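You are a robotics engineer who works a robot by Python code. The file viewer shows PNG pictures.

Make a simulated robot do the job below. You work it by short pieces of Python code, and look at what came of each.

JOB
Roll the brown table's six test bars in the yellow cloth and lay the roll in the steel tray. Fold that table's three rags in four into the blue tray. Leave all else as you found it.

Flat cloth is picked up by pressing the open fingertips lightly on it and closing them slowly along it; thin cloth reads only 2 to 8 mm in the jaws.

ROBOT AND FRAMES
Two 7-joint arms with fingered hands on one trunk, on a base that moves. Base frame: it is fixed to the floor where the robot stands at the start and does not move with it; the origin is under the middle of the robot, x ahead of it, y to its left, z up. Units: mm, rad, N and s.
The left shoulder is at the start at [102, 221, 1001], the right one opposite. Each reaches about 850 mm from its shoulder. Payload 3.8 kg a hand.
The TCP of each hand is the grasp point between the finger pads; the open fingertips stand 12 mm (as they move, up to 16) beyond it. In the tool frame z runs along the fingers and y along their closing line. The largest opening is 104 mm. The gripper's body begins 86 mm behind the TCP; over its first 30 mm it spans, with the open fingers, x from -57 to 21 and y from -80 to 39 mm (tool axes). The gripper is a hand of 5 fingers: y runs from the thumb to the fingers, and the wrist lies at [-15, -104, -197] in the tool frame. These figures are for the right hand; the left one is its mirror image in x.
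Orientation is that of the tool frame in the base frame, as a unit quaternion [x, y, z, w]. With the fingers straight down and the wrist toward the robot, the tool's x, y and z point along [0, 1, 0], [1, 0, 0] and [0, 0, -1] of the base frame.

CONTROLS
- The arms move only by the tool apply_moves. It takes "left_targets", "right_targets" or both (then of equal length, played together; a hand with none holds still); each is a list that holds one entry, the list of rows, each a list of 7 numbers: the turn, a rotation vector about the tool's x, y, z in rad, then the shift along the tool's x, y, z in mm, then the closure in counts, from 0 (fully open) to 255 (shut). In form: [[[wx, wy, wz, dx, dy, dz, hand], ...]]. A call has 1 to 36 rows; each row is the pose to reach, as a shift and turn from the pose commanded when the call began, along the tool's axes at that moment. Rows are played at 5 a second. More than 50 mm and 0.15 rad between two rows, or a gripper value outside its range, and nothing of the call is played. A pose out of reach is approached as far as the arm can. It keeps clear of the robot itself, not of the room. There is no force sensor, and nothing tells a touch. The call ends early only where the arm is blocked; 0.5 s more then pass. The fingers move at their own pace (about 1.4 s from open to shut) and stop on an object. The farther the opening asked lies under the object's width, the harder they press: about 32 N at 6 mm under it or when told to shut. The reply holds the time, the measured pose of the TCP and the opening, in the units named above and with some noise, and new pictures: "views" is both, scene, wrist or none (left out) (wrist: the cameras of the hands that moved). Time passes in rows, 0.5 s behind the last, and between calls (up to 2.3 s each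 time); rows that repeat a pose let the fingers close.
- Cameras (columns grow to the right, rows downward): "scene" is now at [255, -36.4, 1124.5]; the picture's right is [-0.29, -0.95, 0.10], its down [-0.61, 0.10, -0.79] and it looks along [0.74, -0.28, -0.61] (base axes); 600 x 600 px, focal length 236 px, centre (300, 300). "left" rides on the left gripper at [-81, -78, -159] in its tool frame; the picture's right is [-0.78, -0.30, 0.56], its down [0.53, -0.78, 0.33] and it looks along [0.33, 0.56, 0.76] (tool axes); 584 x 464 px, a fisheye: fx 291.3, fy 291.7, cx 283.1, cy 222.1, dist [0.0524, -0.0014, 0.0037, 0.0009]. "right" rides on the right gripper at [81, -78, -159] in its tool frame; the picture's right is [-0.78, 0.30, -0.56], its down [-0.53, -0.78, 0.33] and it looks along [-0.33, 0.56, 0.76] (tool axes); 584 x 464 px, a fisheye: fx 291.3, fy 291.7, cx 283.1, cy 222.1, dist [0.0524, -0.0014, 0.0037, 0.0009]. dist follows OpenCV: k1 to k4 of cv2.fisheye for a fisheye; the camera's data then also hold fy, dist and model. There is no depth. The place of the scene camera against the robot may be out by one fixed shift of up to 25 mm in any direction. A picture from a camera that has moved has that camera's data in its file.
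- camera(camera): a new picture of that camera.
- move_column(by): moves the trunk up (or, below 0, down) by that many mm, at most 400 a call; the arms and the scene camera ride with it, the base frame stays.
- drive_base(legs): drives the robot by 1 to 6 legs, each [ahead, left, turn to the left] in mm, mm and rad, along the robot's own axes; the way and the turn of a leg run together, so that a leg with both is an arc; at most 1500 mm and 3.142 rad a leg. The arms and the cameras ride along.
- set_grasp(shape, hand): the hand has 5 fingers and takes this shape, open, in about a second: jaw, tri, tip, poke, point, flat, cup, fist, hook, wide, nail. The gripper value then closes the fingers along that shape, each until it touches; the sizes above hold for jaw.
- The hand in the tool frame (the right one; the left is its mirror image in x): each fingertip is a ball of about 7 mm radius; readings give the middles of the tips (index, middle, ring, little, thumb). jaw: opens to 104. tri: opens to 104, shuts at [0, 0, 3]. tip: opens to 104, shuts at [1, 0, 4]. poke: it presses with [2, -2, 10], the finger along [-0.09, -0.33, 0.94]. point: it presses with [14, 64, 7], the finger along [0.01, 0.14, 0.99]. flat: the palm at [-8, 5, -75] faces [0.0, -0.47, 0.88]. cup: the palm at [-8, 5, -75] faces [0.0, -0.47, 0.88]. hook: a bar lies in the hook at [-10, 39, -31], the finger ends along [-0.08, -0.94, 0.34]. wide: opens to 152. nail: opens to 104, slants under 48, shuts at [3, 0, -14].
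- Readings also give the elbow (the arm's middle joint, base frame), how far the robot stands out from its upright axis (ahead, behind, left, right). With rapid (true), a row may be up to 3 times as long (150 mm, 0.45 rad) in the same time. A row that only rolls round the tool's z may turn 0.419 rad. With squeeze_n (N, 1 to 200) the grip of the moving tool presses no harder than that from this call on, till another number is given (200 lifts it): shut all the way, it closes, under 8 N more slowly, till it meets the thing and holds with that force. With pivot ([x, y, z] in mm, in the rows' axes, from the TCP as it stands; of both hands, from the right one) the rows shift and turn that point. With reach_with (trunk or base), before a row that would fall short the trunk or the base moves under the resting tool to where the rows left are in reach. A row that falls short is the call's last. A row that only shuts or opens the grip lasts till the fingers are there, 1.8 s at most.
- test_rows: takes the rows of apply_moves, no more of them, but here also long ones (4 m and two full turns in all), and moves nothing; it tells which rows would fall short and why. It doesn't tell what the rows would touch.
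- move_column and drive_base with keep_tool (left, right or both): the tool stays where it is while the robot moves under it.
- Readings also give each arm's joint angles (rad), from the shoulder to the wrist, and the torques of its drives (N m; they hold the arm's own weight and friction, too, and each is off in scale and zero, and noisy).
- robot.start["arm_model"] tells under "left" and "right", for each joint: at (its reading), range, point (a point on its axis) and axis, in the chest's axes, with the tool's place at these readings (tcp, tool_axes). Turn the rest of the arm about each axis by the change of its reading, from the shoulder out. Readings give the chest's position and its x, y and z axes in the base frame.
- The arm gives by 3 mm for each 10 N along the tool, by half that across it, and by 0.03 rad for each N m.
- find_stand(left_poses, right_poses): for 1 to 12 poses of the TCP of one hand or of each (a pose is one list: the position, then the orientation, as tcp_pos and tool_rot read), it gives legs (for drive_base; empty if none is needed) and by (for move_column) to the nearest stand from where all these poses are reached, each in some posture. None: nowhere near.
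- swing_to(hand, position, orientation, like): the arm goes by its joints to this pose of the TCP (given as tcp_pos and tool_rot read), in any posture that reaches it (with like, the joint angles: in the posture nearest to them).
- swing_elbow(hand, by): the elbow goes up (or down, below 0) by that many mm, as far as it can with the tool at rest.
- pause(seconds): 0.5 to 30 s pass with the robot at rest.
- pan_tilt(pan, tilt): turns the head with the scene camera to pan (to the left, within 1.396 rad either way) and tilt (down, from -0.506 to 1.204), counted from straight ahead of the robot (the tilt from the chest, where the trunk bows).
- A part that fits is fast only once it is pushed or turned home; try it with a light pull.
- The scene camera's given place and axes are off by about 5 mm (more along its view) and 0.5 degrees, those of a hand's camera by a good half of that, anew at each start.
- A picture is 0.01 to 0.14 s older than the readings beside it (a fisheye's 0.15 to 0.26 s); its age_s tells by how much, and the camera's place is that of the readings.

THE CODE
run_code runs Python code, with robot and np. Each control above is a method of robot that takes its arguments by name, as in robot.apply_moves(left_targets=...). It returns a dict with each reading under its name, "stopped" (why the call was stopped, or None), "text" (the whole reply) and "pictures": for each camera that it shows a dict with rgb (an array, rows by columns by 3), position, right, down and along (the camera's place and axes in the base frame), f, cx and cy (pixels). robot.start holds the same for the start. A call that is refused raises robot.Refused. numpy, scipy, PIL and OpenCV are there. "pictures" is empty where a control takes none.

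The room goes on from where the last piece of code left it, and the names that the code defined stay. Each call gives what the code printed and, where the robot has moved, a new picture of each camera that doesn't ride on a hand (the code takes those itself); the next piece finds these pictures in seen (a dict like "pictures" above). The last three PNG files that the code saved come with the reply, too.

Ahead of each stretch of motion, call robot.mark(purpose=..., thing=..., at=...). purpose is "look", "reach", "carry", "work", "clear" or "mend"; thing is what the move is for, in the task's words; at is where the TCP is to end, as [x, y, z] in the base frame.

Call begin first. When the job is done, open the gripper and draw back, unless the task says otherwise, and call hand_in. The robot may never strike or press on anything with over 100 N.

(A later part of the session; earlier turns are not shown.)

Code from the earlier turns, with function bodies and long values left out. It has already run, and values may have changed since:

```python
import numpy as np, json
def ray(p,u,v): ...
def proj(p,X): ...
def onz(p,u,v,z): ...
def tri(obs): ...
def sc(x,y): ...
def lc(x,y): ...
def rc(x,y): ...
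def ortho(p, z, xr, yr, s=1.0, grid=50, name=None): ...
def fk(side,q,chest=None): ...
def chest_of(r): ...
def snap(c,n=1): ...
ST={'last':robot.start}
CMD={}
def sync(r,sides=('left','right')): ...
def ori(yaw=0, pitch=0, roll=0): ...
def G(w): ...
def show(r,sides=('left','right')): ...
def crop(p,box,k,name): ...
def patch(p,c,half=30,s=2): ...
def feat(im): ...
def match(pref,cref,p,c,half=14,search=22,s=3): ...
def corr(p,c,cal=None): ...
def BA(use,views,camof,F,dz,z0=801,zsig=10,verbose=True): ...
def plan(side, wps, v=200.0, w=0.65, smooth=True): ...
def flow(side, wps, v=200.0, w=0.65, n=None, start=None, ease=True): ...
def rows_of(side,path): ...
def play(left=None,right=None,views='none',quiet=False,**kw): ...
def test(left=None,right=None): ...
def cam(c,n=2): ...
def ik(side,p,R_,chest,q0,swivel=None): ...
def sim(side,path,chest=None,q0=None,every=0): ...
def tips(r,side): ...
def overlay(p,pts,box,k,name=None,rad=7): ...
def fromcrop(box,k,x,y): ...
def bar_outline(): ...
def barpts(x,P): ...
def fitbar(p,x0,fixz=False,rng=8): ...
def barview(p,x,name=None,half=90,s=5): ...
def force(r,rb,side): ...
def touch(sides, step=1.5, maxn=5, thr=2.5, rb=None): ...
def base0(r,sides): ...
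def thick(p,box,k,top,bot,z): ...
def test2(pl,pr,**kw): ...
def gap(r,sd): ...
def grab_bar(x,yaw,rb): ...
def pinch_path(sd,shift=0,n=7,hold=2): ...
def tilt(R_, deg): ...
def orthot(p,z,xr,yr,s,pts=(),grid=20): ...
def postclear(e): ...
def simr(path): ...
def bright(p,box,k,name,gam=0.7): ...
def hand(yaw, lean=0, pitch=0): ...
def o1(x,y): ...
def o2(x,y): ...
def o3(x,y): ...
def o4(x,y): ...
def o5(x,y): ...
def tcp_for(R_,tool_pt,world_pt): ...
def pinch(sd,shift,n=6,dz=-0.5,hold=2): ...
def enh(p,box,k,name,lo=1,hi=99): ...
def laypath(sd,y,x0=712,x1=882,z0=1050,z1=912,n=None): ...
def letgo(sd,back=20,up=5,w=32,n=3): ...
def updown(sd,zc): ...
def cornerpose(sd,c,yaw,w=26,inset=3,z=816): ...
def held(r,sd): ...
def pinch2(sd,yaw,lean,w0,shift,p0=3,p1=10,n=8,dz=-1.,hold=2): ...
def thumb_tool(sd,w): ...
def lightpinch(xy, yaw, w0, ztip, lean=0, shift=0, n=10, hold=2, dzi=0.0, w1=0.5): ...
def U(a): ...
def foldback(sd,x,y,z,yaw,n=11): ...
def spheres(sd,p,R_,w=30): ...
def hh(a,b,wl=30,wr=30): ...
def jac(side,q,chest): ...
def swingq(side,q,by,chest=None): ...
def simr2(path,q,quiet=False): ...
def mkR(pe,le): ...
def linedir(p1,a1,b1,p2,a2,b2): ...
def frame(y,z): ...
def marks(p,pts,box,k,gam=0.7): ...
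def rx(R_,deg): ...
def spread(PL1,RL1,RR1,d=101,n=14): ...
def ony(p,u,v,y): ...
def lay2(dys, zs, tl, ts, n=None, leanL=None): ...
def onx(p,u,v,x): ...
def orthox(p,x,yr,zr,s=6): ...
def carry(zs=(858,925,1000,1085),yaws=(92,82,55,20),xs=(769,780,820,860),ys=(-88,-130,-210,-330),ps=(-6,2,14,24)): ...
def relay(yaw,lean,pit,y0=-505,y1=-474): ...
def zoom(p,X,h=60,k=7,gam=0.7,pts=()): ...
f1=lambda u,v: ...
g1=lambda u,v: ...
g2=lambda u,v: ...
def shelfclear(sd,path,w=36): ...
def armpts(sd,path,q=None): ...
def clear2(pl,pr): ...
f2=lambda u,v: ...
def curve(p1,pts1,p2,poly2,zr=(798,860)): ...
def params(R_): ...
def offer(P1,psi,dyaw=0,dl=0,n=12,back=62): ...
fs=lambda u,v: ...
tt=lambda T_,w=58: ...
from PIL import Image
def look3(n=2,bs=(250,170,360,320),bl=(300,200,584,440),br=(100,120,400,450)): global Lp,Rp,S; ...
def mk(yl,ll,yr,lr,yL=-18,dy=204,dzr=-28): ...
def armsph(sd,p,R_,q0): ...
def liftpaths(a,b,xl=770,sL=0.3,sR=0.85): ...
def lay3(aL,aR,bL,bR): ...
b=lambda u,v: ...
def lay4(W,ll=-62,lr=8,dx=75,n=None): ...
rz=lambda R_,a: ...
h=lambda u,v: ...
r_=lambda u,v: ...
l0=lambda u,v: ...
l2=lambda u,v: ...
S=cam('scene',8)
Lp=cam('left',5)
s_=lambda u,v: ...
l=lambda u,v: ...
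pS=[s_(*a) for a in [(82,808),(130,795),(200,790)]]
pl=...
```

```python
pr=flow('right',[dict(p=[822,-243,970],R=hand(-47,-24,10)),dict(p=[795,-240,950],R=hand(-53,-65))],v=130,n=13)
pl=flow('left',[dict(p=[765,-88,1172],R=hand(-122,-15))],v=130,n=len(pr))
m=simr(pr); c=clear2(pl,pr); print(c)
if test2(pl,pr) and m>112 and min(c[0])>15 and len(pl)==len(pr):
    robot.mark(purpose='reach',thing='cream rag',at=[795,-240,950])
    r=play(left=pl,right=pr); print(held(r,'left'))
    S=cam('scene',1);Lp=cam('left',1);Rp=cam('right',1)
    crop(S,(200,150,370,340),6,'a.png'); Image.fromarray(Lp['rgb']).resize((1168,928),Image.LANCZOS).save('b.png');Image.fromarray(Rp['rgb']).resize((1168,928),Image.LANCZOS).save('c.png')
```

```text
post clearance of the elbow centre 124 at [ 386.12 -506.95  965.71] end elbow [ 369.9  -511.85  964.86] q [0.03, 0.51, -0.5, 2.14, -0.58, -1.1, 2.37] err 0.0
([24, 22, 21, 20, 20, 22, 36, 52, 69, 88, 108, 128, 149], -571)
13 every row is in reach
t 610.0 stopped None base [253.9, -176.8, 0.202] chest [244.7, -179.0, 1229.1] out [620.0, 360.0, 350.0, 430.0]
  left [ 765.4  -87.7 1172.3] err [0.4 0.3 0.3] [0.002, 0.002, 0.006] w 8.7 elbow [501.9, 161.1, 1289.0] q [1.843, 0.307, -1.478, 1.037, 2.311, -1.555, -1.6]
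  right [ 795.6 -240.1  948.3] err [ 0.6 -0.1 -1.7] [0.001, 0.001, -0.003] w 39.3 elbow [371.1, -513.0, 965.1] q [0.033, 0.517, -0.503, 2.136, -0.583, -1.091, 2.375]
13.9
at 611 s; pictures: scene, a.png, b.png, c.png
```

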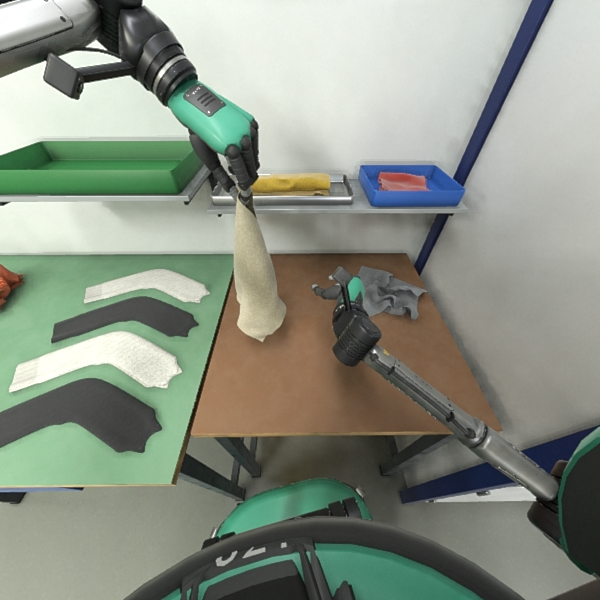

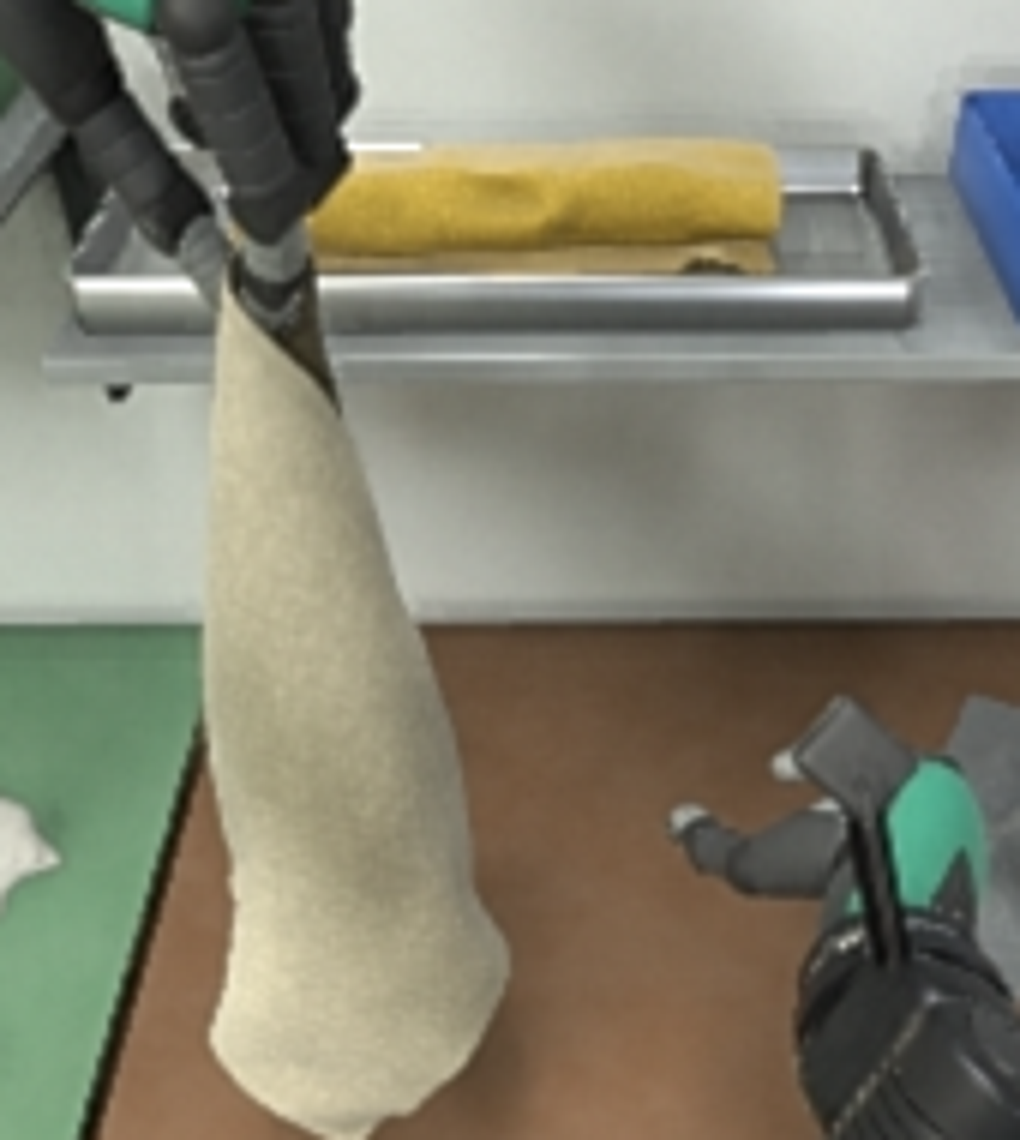

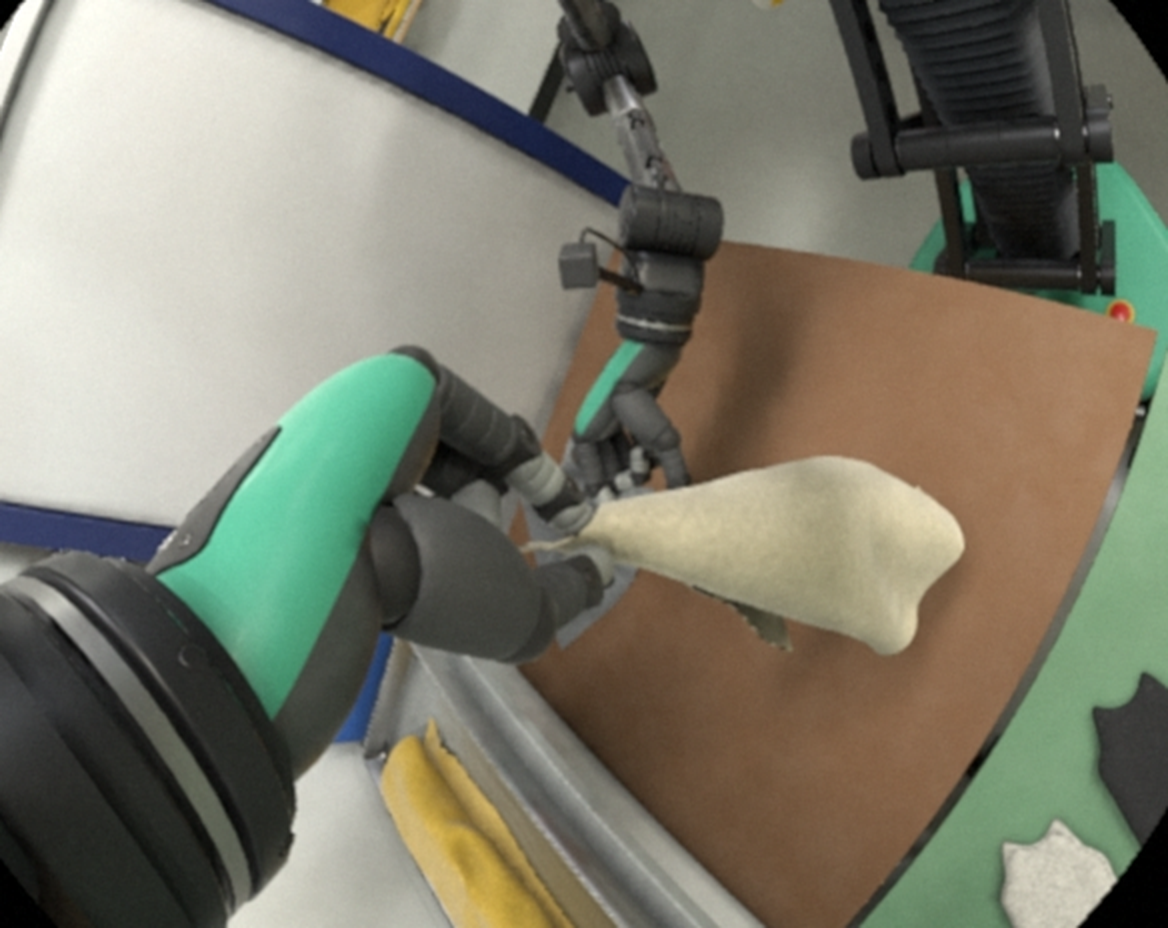

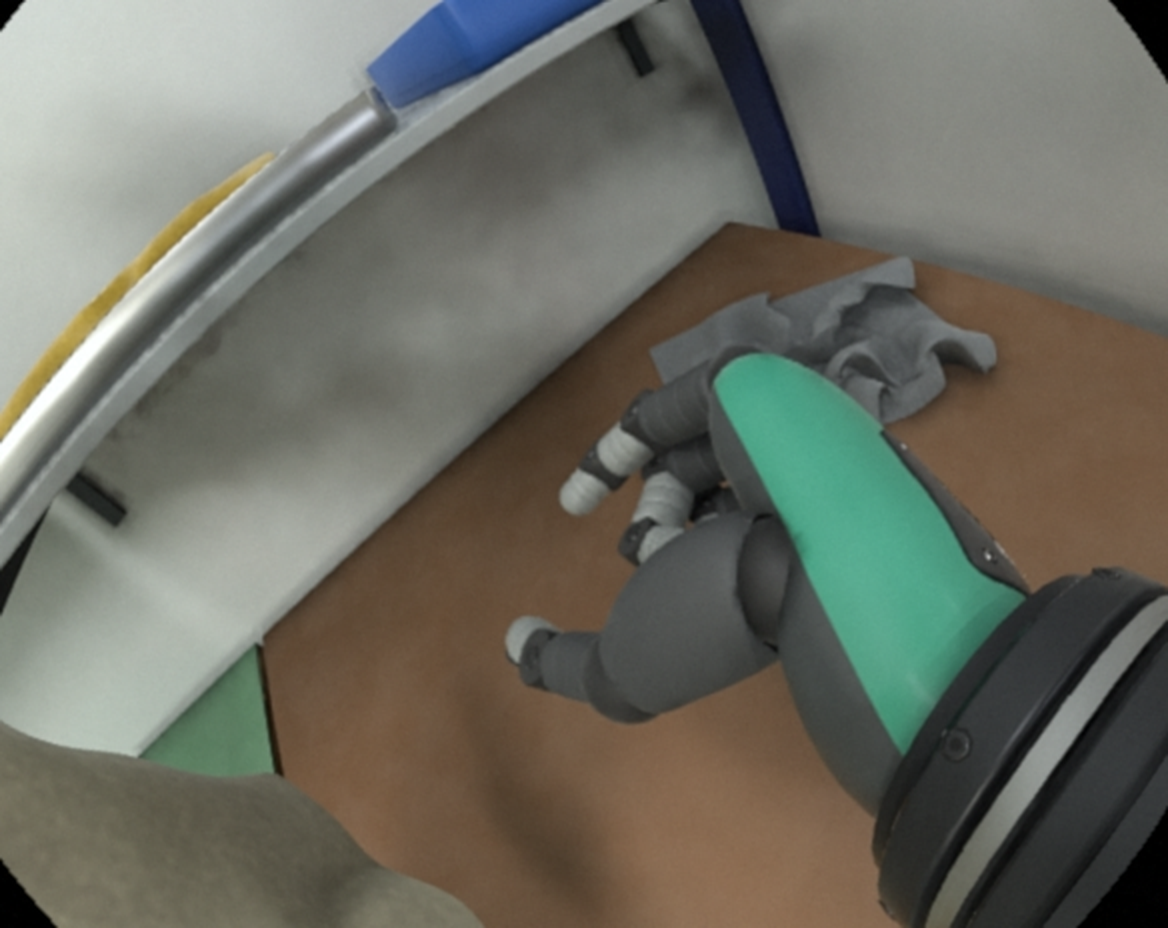

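```python
pl=flow('left',[dict(p=[765,-100,1172],R=hand(-98,-66))],v=130,w=0.5)
sim('left',pl); c=clear2(pl,[tuple(CMD['right'])]); print(len(pl),c)
t=robot.test_rows(left_targets=[rows_of('left',pl)])['text']; print(t[:60])
if 'fall short' not in t and min(c[0])>15:
    robot.mark(purpose='work',thing='cream rag',at=[765,-100,1172])
    r=play(left=pl); print(held(r,'left'))
    S=cam('scene',1);Lp=cam('left',1);Rp=cam('right',1)
    crop(S,(200,170,370,360),6,'a.png'); Image.fromarray(Lp['rgb']).resize((1168,928),Image.LANCZOS).save('b.png');Image.fromarray(Rp['rgb']).resize((1168,928),Image.LANCZOS).save('c.png')
```

```text
left end elbow [ 403.5   286.42 1262.24] wrist [ 607.18   27.65 1265.95] q [1.81, 0.87, -1.65, 2.06, 1.26, -0.37, -0.84] worst 0.2 min-y elbow [ 491.35  184.32 1285.44]
10 ([147, 144, 142, 138, 135, 131, 128, 124, 121, 117], -572)
every row is in reach
left fingertips at the last pose, as n
t 613.8 stopped None base [253.9, -176.7, 0.202] chest [244.2, -178.7, 1230.5] out [550.0, 360.0, 490.0, 430.0]
  left [ 765.5 -100.2 1172.2] err [ 0.5 -0.2  0.2] [-0.004, -0.001, -0.001] w 8.7 elbow [403.8, 286.9, 1255.9] q [1.773, 0.866, -1.606, 2.059, 1.267, -0.382, -0.867]
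14.0
at 615 s; pictures: scene, a.png, b.png, c.png
```

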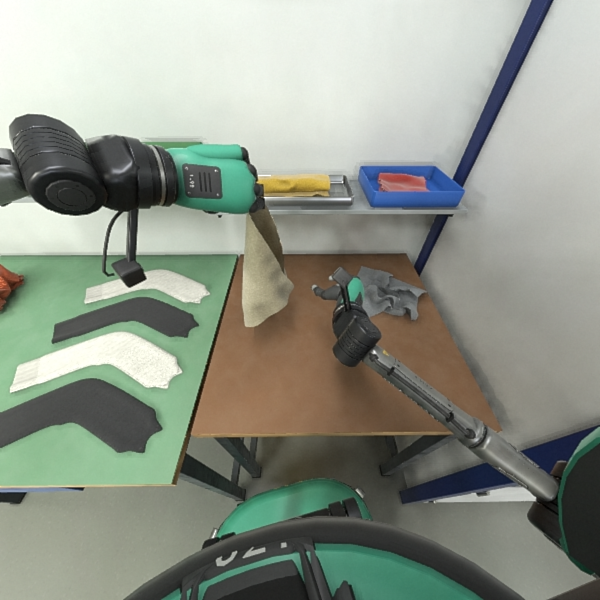

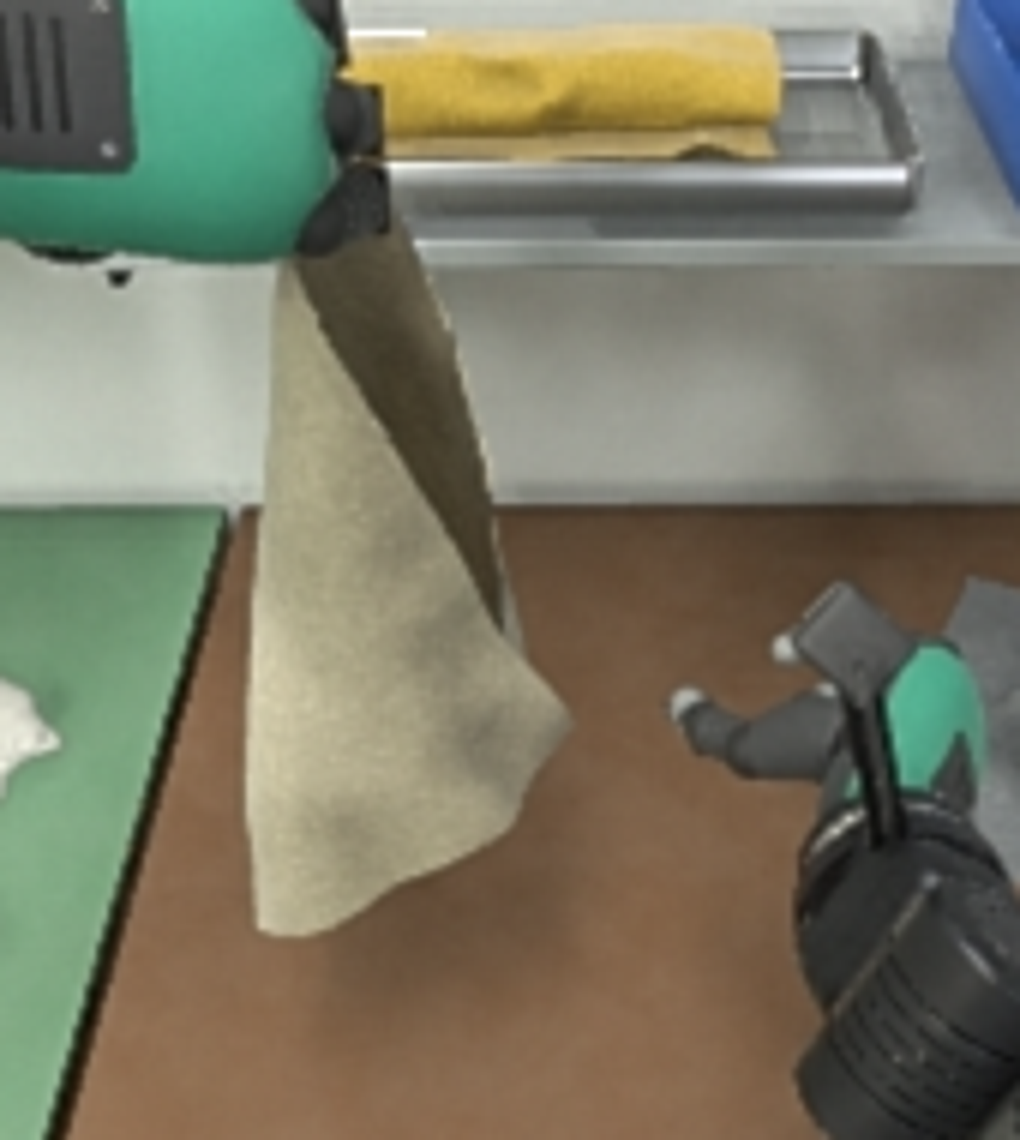

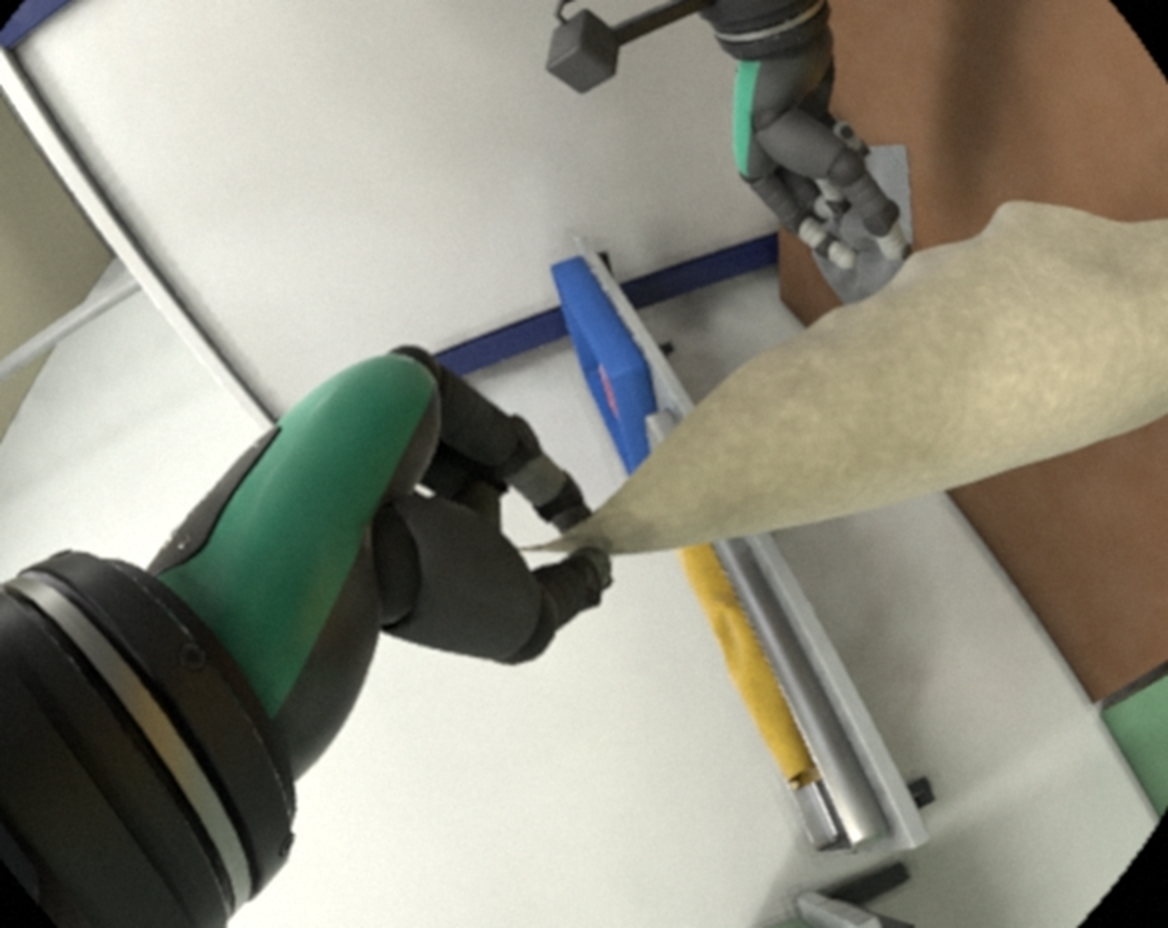

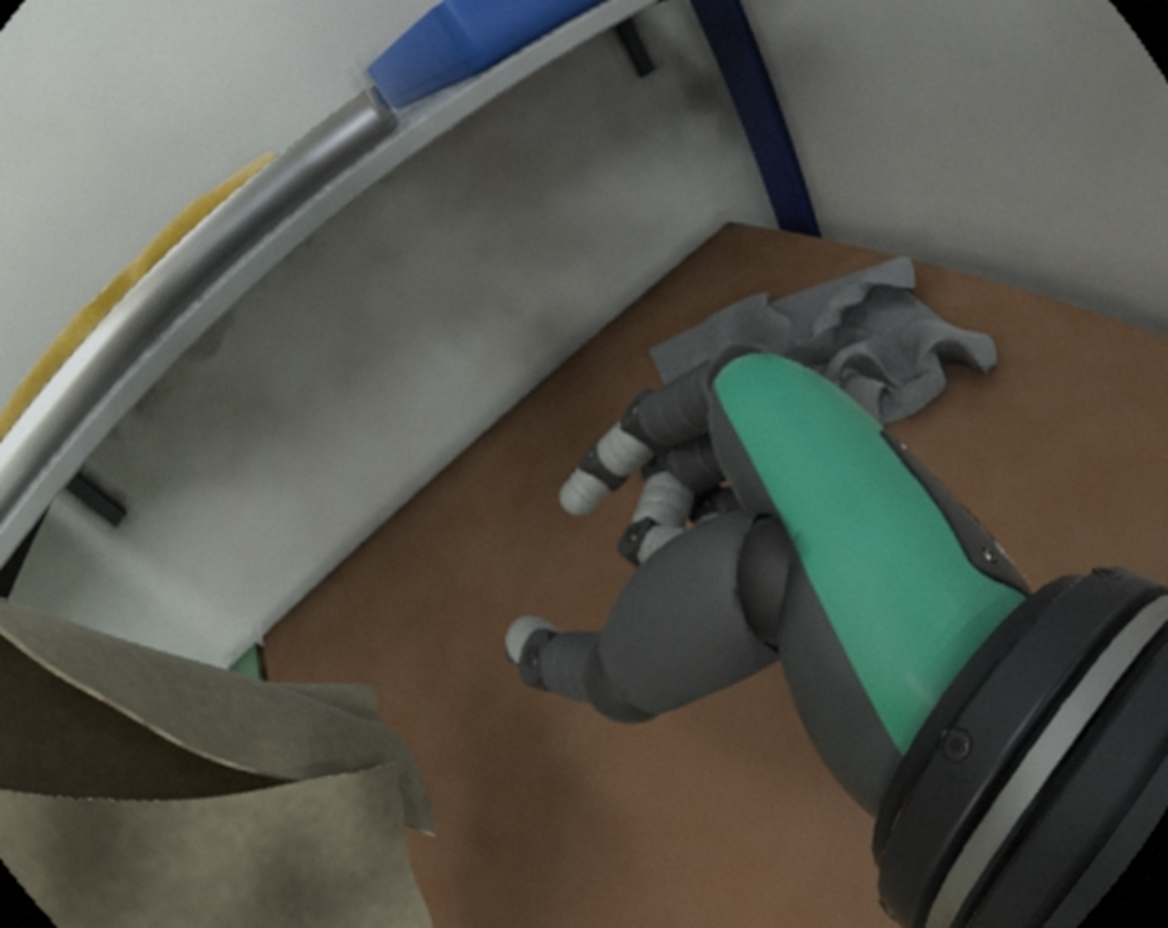

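```python
import inspect
ps=cam('scene',4); pr_=cam('right',4); pl_=cam('left',4)
crop(ps,(150,100,450,450),3,'a.png'); crop(pr_,(0,0,584,464),2,'b.png'); crop(pl_,(0,0,584,464),2,'c.png')
print(ps['position'],pr_['position'],pl_['position'])
print(CMD['left'][0],params(CMD['left'][1]),CMD['right'][0],params(CMD['right'][1]))
```

```text
[ 381.13 -176.71 1332.23] [ 661.94 -245.93 1089.28] [ 600.01    6.08 1161.6 ]
[ 765. -100. 1172.] [-98. -66.  -0.] [ 795. -240.  950.] [-53. -65.  -0.]
at 617 s; pictures: a.png, b.png, c.png
```

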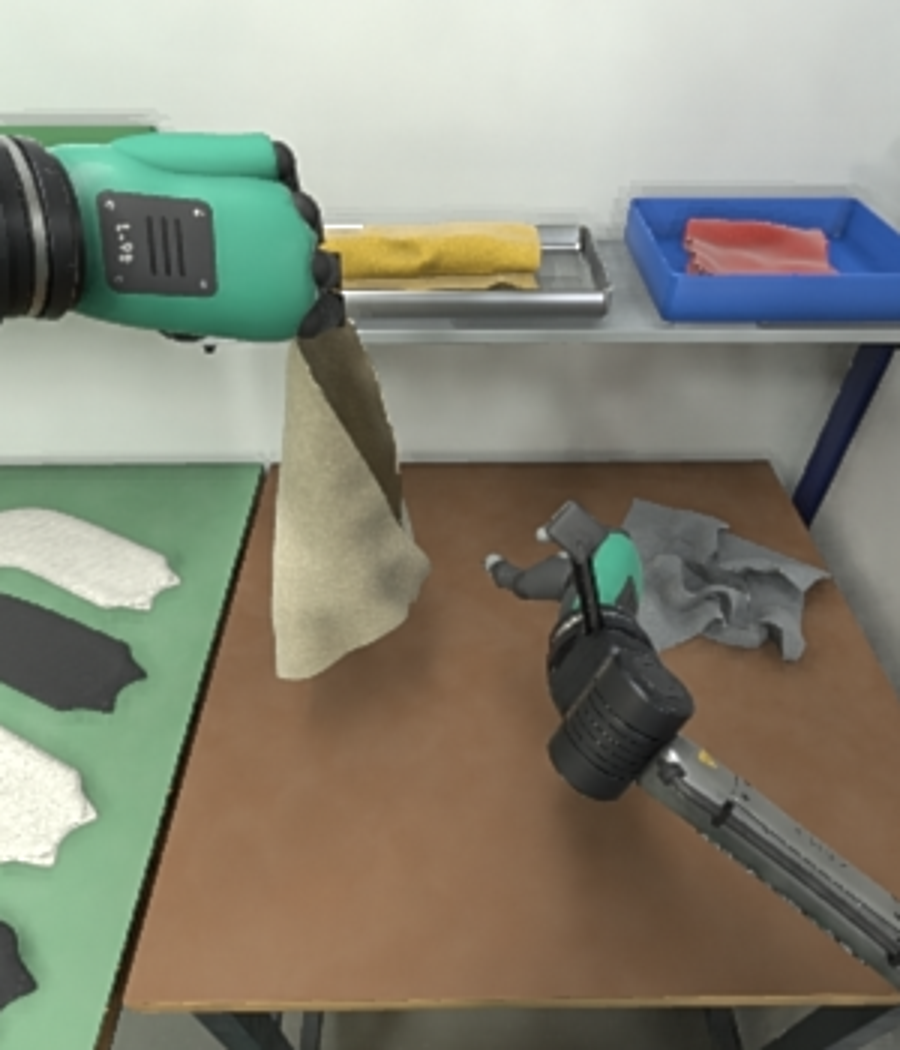

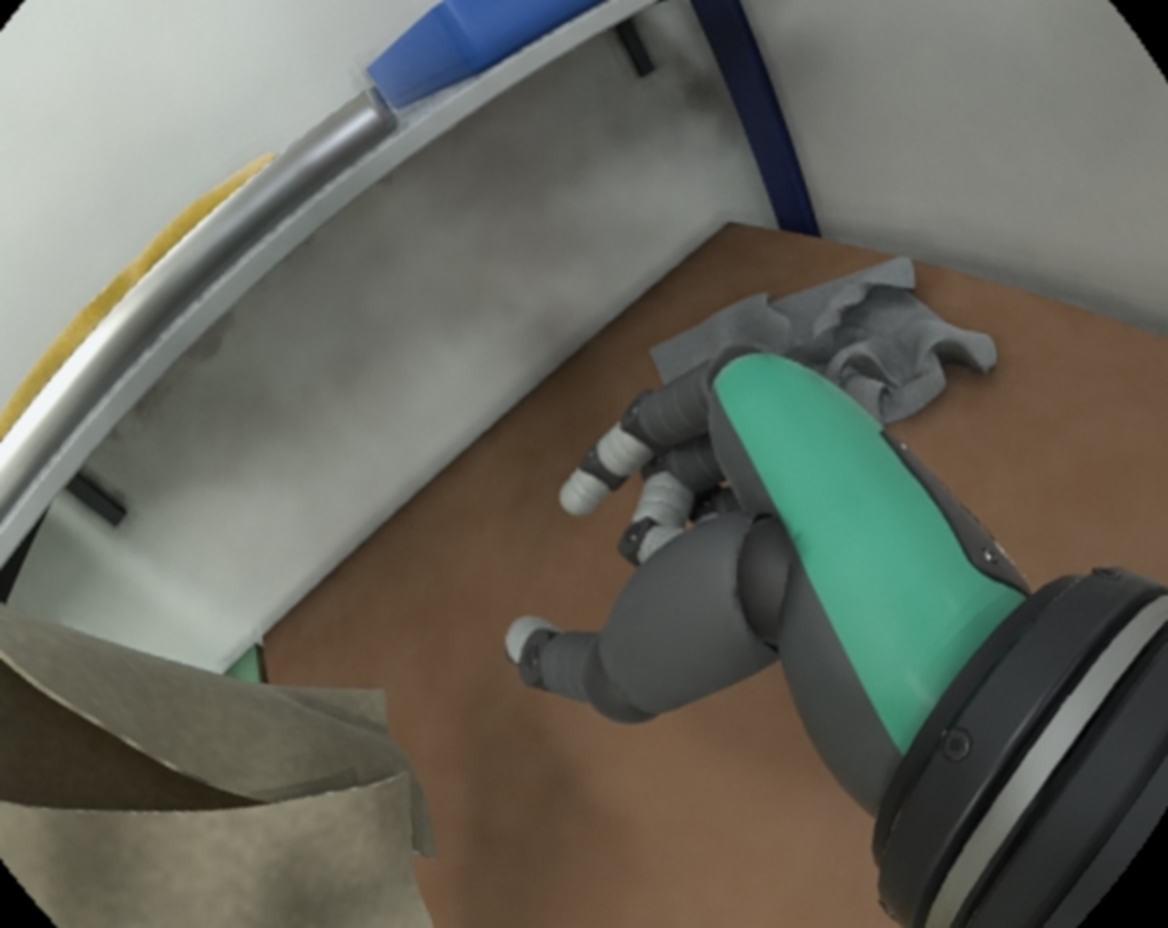

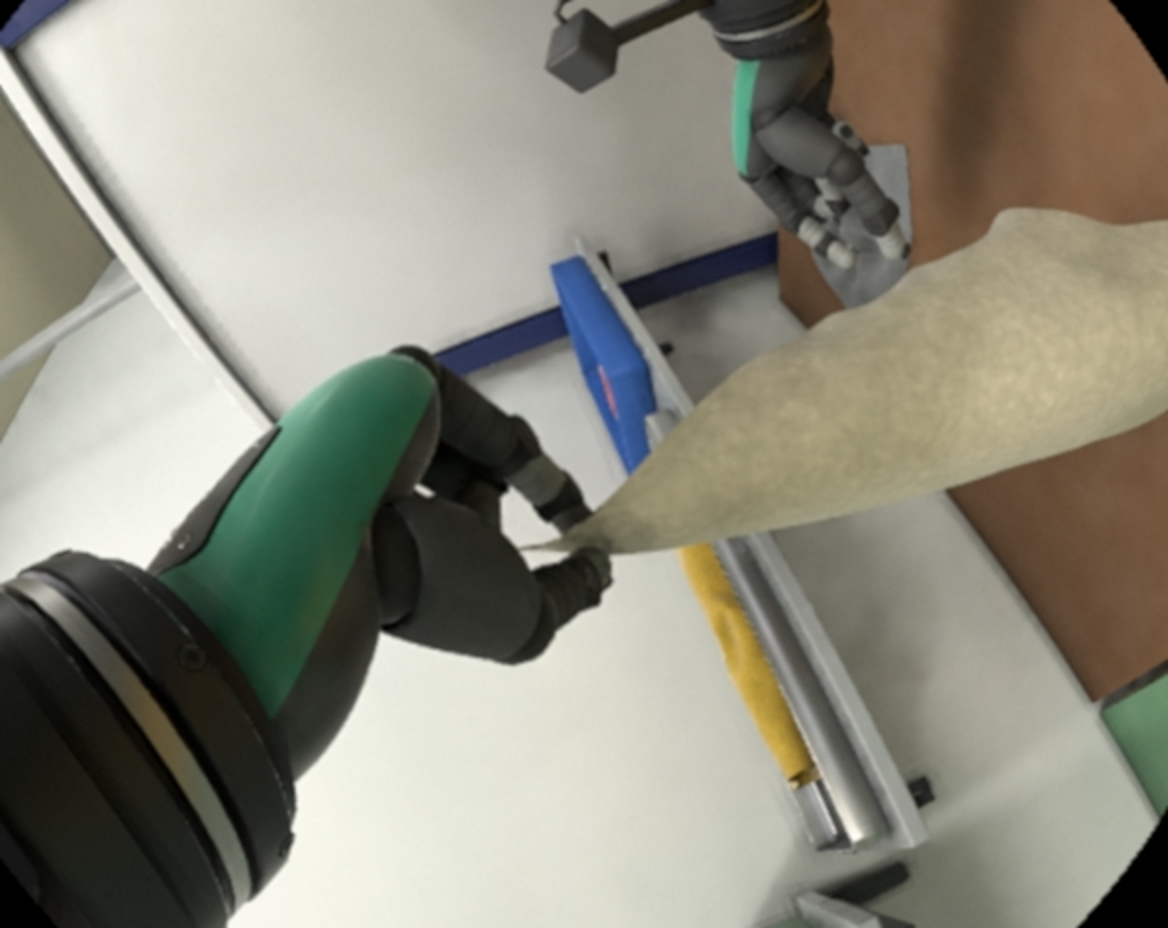

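```python
enh(ps,(230,190,320,340),8,'a.png'); enh(pr_,(0,290,260,464),4,'b.png'); enh(pl_,(380,70,584,260),5,'c.png')
print(tri([(ps,293,289),(pr_,203,386)]))
```

```text
(array([ 758.9 , -169.17,  966.36]), [2.6, 2.6])
at 617 s; pictures: a.png, b.png, c.png
```

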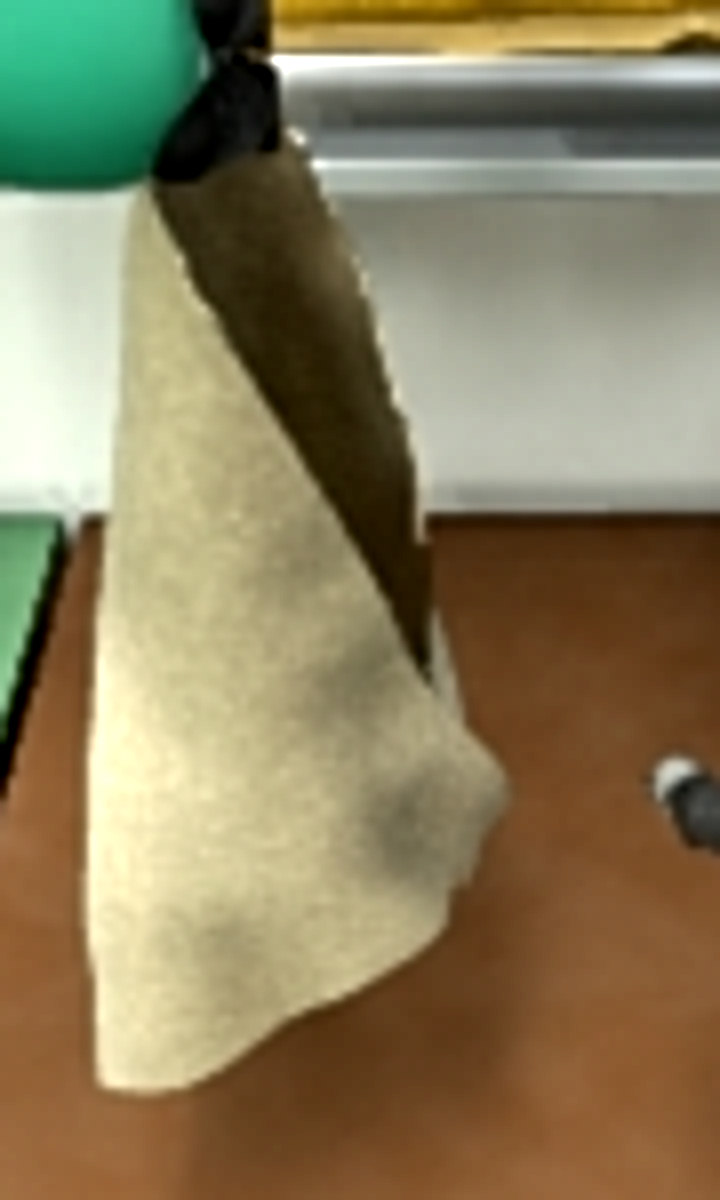

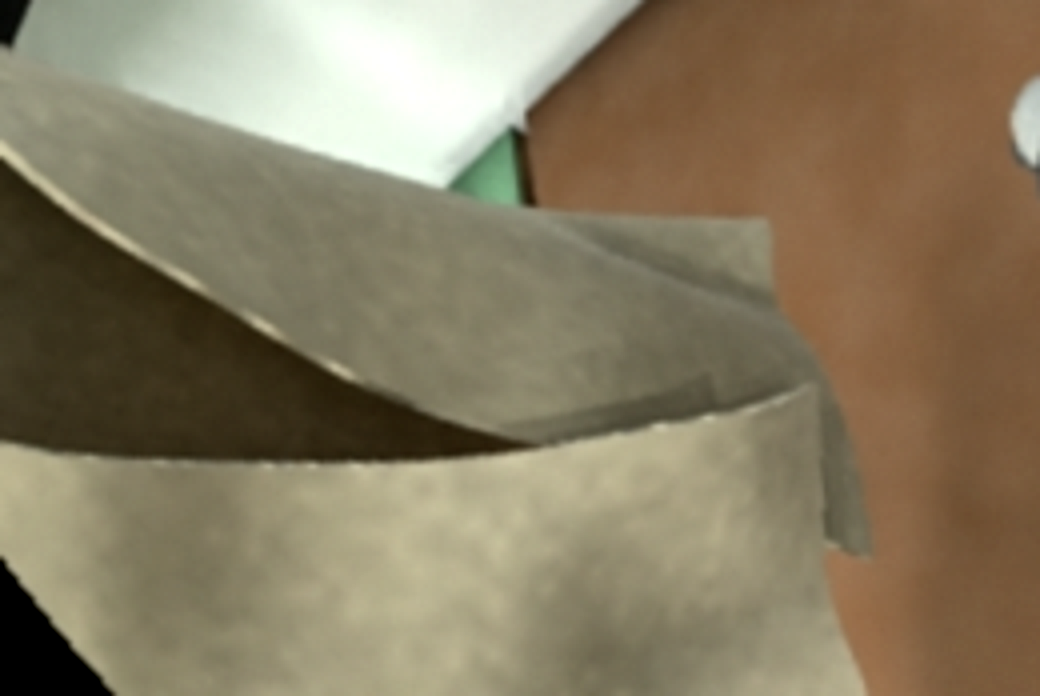

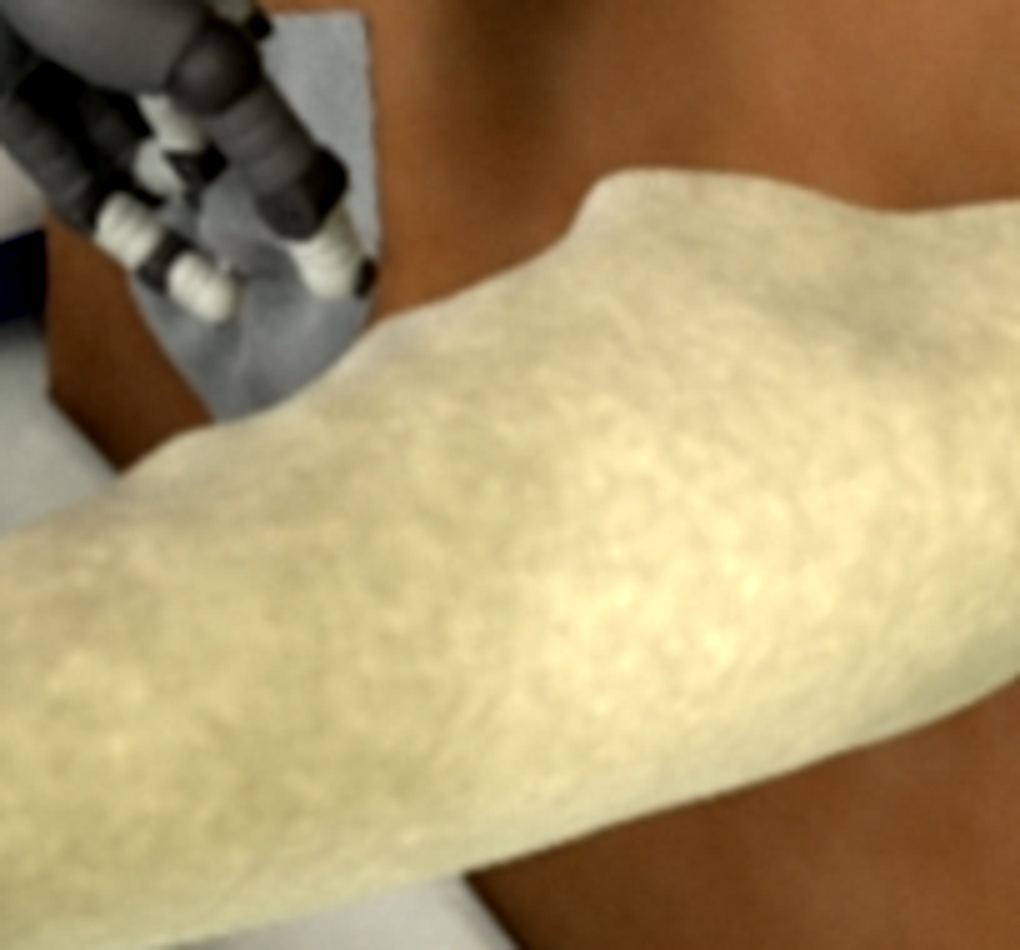

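```python
S=lambda L:[(230+x/8-.44,190+y/8-.44) for x,y in L]
Rr_=lambda L:[(x/4-.37,290+y/4-.37) for x,y in L]
C,e=tri([(ps,*S([(510,790)])[0]),(pr_,*Rr_([(815,385)])[0])]);print(C,e)
top_r=Rr_([(0,445),(100,455),(200,462),(300,464),(400,460),(540,445),(620,432),(700,417),(770,402),(815,385)])
top_s=S([(155,200),(200,290),(300,460),(360,565),(430,685),(470,735),(500,765),(510,790)])
T=curve(pr_,top_r,ps,top_s,zr=(900,1085)); print(T.round(0))
side_r=Rr_([(815,385),(817,440),(822,500),(826,570),(845,630),(865,690)])
side_s=S([(510,790),(485,840),(470,880),(450,900),(445,935),(370,985),(290,1020),(190,1090),(100,1085)])
Sd=curve(pr_,side_r,ps,side_s,zr=(850,1000)); print(Sd.round(0))
oth_r=Rr_([(0,140),(80,210),(200,290),(280,335),(350,375),(450,415),(540,445)])
oth_s=S([(290,135),(330,200),(365,290),(385,380),(412,450),(422,540),(430,600),(430,685)])
O=curve(pr_,oth_r,ps,oth_s,zr=(900,1088)); print(O.round(0))
print(np.linalg.norm(C-CMD['left'][0]))
print(tips(ST['last'],'right').round(0) if 'right_fingertips' in ST['last'] else ST['last'].keys())
```

```text
[ 758.05 -170.14  968.39] [3.3, 3.3]
[[ 732. -141. 1058.]
 [ 733. -143. 1049.]
 [ 734. -147. 1041.]
 [ 736. -150. 1031.]
 [ 738. -154. 1022.]
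 [ 741. -160. 1008.]
 [ 742. -165. 1000.]
 [ 746. -168.  989.]
 [ 751. -170.  976.]
 [ 756. -171.  966.]]
[[ 764. -165.  955.]
 [ 755. -162.  956.]
 [ 746. -160.  958.]
 [ 735. -158.  960.]
 [ 730. -152.  953.]
 [ 747. -109.  892.]]
[[ 758. -149. 1068.]
 [ 755. -150. 1058.]
 [ 751. -151. 1044.]
 [ 751. -150. 1034.]
 [ 750. -150. 1025.]
 [ 750. -149. 1011.]
 [ 750. -150.  998.]]
215.463492845094
[[ 814. -259.  947.]
 [ 757. -265.  960.]
 [ 743. -271.  949.]
 [ 733. -277.  942.]
 [ 781. -216.  947.]]
at 617 s; pictures: none, as the robot has not moved
```

```python
tp=tips(ST['last'],'right')
Image.fromarray(marks(ps,[tp[0],tp[4],C],(260,250,360,320),10,0.8)).save('a.png')
Image.fromarray(marks(pr_,[tp[0],tp[4],C],(100,220,340,464),4,0.8)).save('b.png')
Image.fromarray(marks(pl_,[tp[0],tp[4],C,*T[4:9]],(380,70,584,260),5,0.8)).save('c.png')
print(tri([(ps,*S([(400,830)])[0]),(pr_,*Rr_([(640,625)])[0])]))
print(tri([(ps,*S([(290,560)])[0]),(pr_,*Rr_([(170,520)])[0])]))
```

```text
(array([ 734.04, -140.65,  979.85]), [1.1, 1.1])
(array([ 754.95, -115.53, 1038.36]), [12.1, 12.1])
at 617 s; pictures: a.png, b.png, c.png
```

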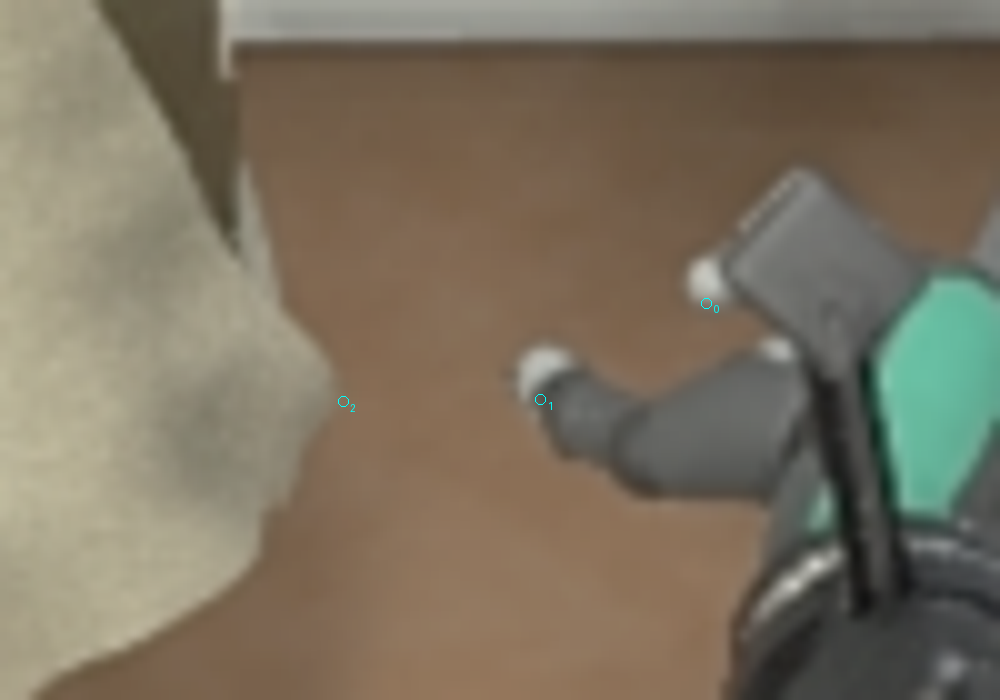

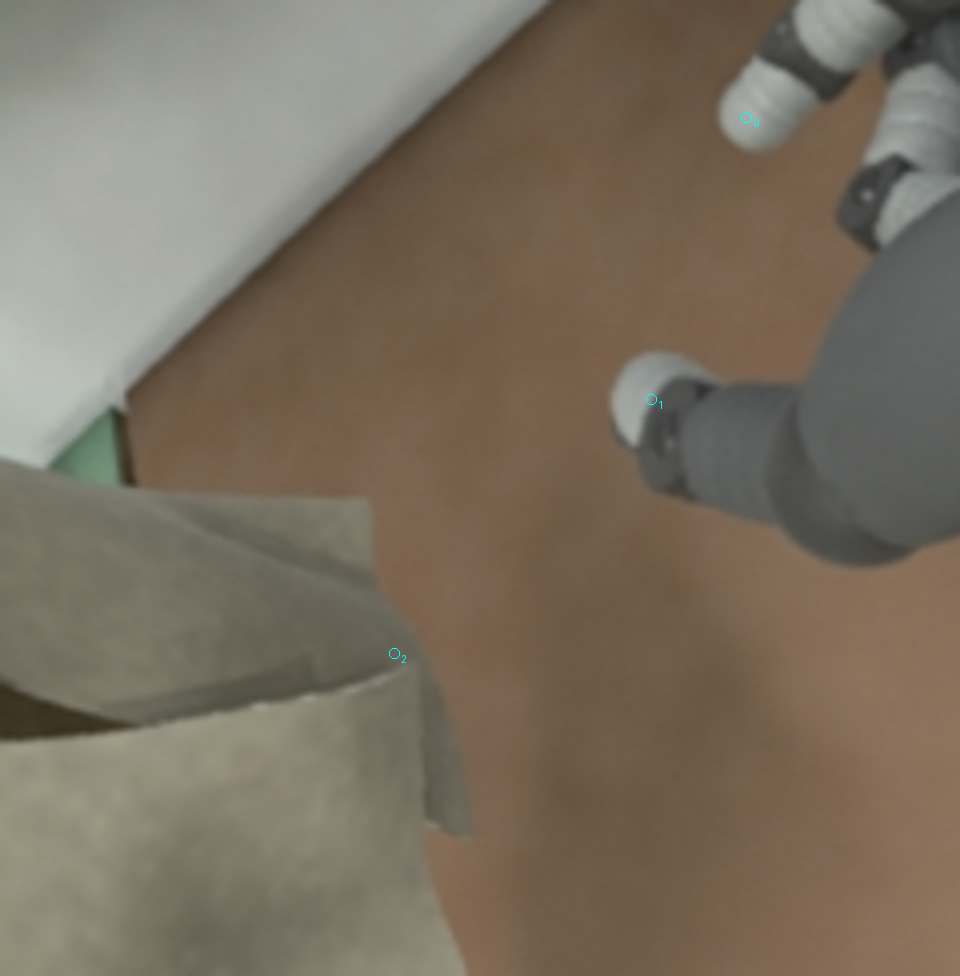

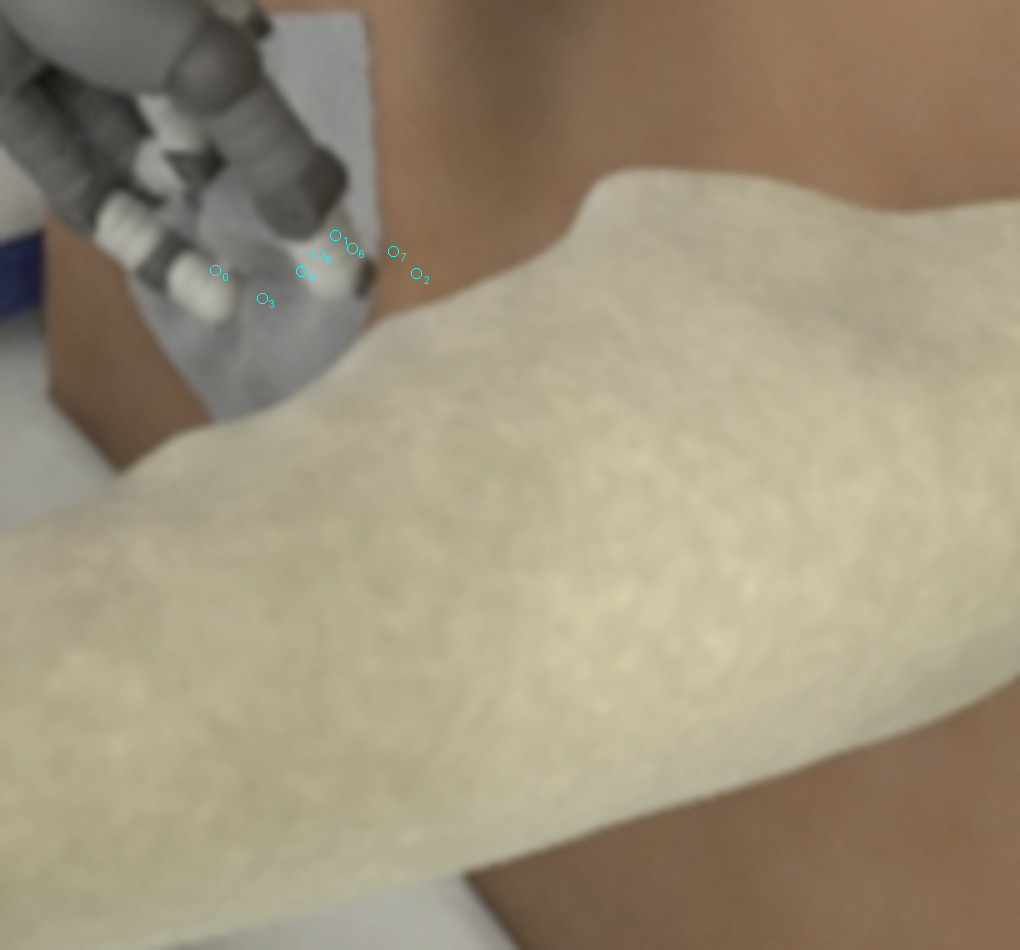

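```python
def shiftcam(p,du,dv):
    q=dict(p); q['cx']=p['cx']+du; q['cy']=p['cy']+dv; return q
ps2=shiftcam(ps,0.3,-2.5); pl2=shiftcam(pl_,-0.8,5.5)
C,e=tri([(ps2,*S([(510,790)])[0]),(pr_,*Rr_([(815,385)])[0])]);print(C,e)
T=curve(pr_,top_r,ps2,top_s,zr=(900,1085)); print(T.round(0))
Sd=curve(pr_,side_r,ps2,side_s,zr=(850,1000)); print(Sd.round(0))
O=curve(pr_,oth_r,ps2,oth_s,zr=(900,1088)); print(O.round(0))
print(tri([(ps2,*S([(400,830)])[0]),(pr_,*Rr_([(640,625)])[0])]))
Image.fromarray(marks(pl2,[tp[0],tp[4],C,*T[4:9],*Sd[1:5]],(380,70,584,260),5,0.8)).save('c.png')
```

```text
[ 759.46 -168.53  962.64] [0.8, 0.8]
[[ 735. -137. 1057.]
 [ 736. -140. 1048.]
 [ 737. -143. 1038.]
 [ 739. -146. 1029.]
 [ 742. -149. 1018.]
 [ 745. -156. 1003.]
 [ 747. -160.  994.]
 [ 749. -165.  984.]
 [ 754. -168.  972.]
 [ 759. -169.  962.]]
[[ 761. -167.  960.]
 [ 752. -165.  960.]
 [ 744. -162.  961.]
 [ 734. -160.  963.]
 [ 728. -155.  957.]
 [ 721. -152.  953.]]
[[ 759. -148. 1067.]
 [ 756. -148. 1057.]
 [ 753. -149. 1043.]
 [ 751. -150. 1034.]
 [ 751. -149. 1024.]
 [ 751. -148. 1010.]
 [ 751. -149.  997.]]
(array([ 733.92, -139.09,  975.82]), [1.3, 1.3])
at 617 s; pictures: c.png
```

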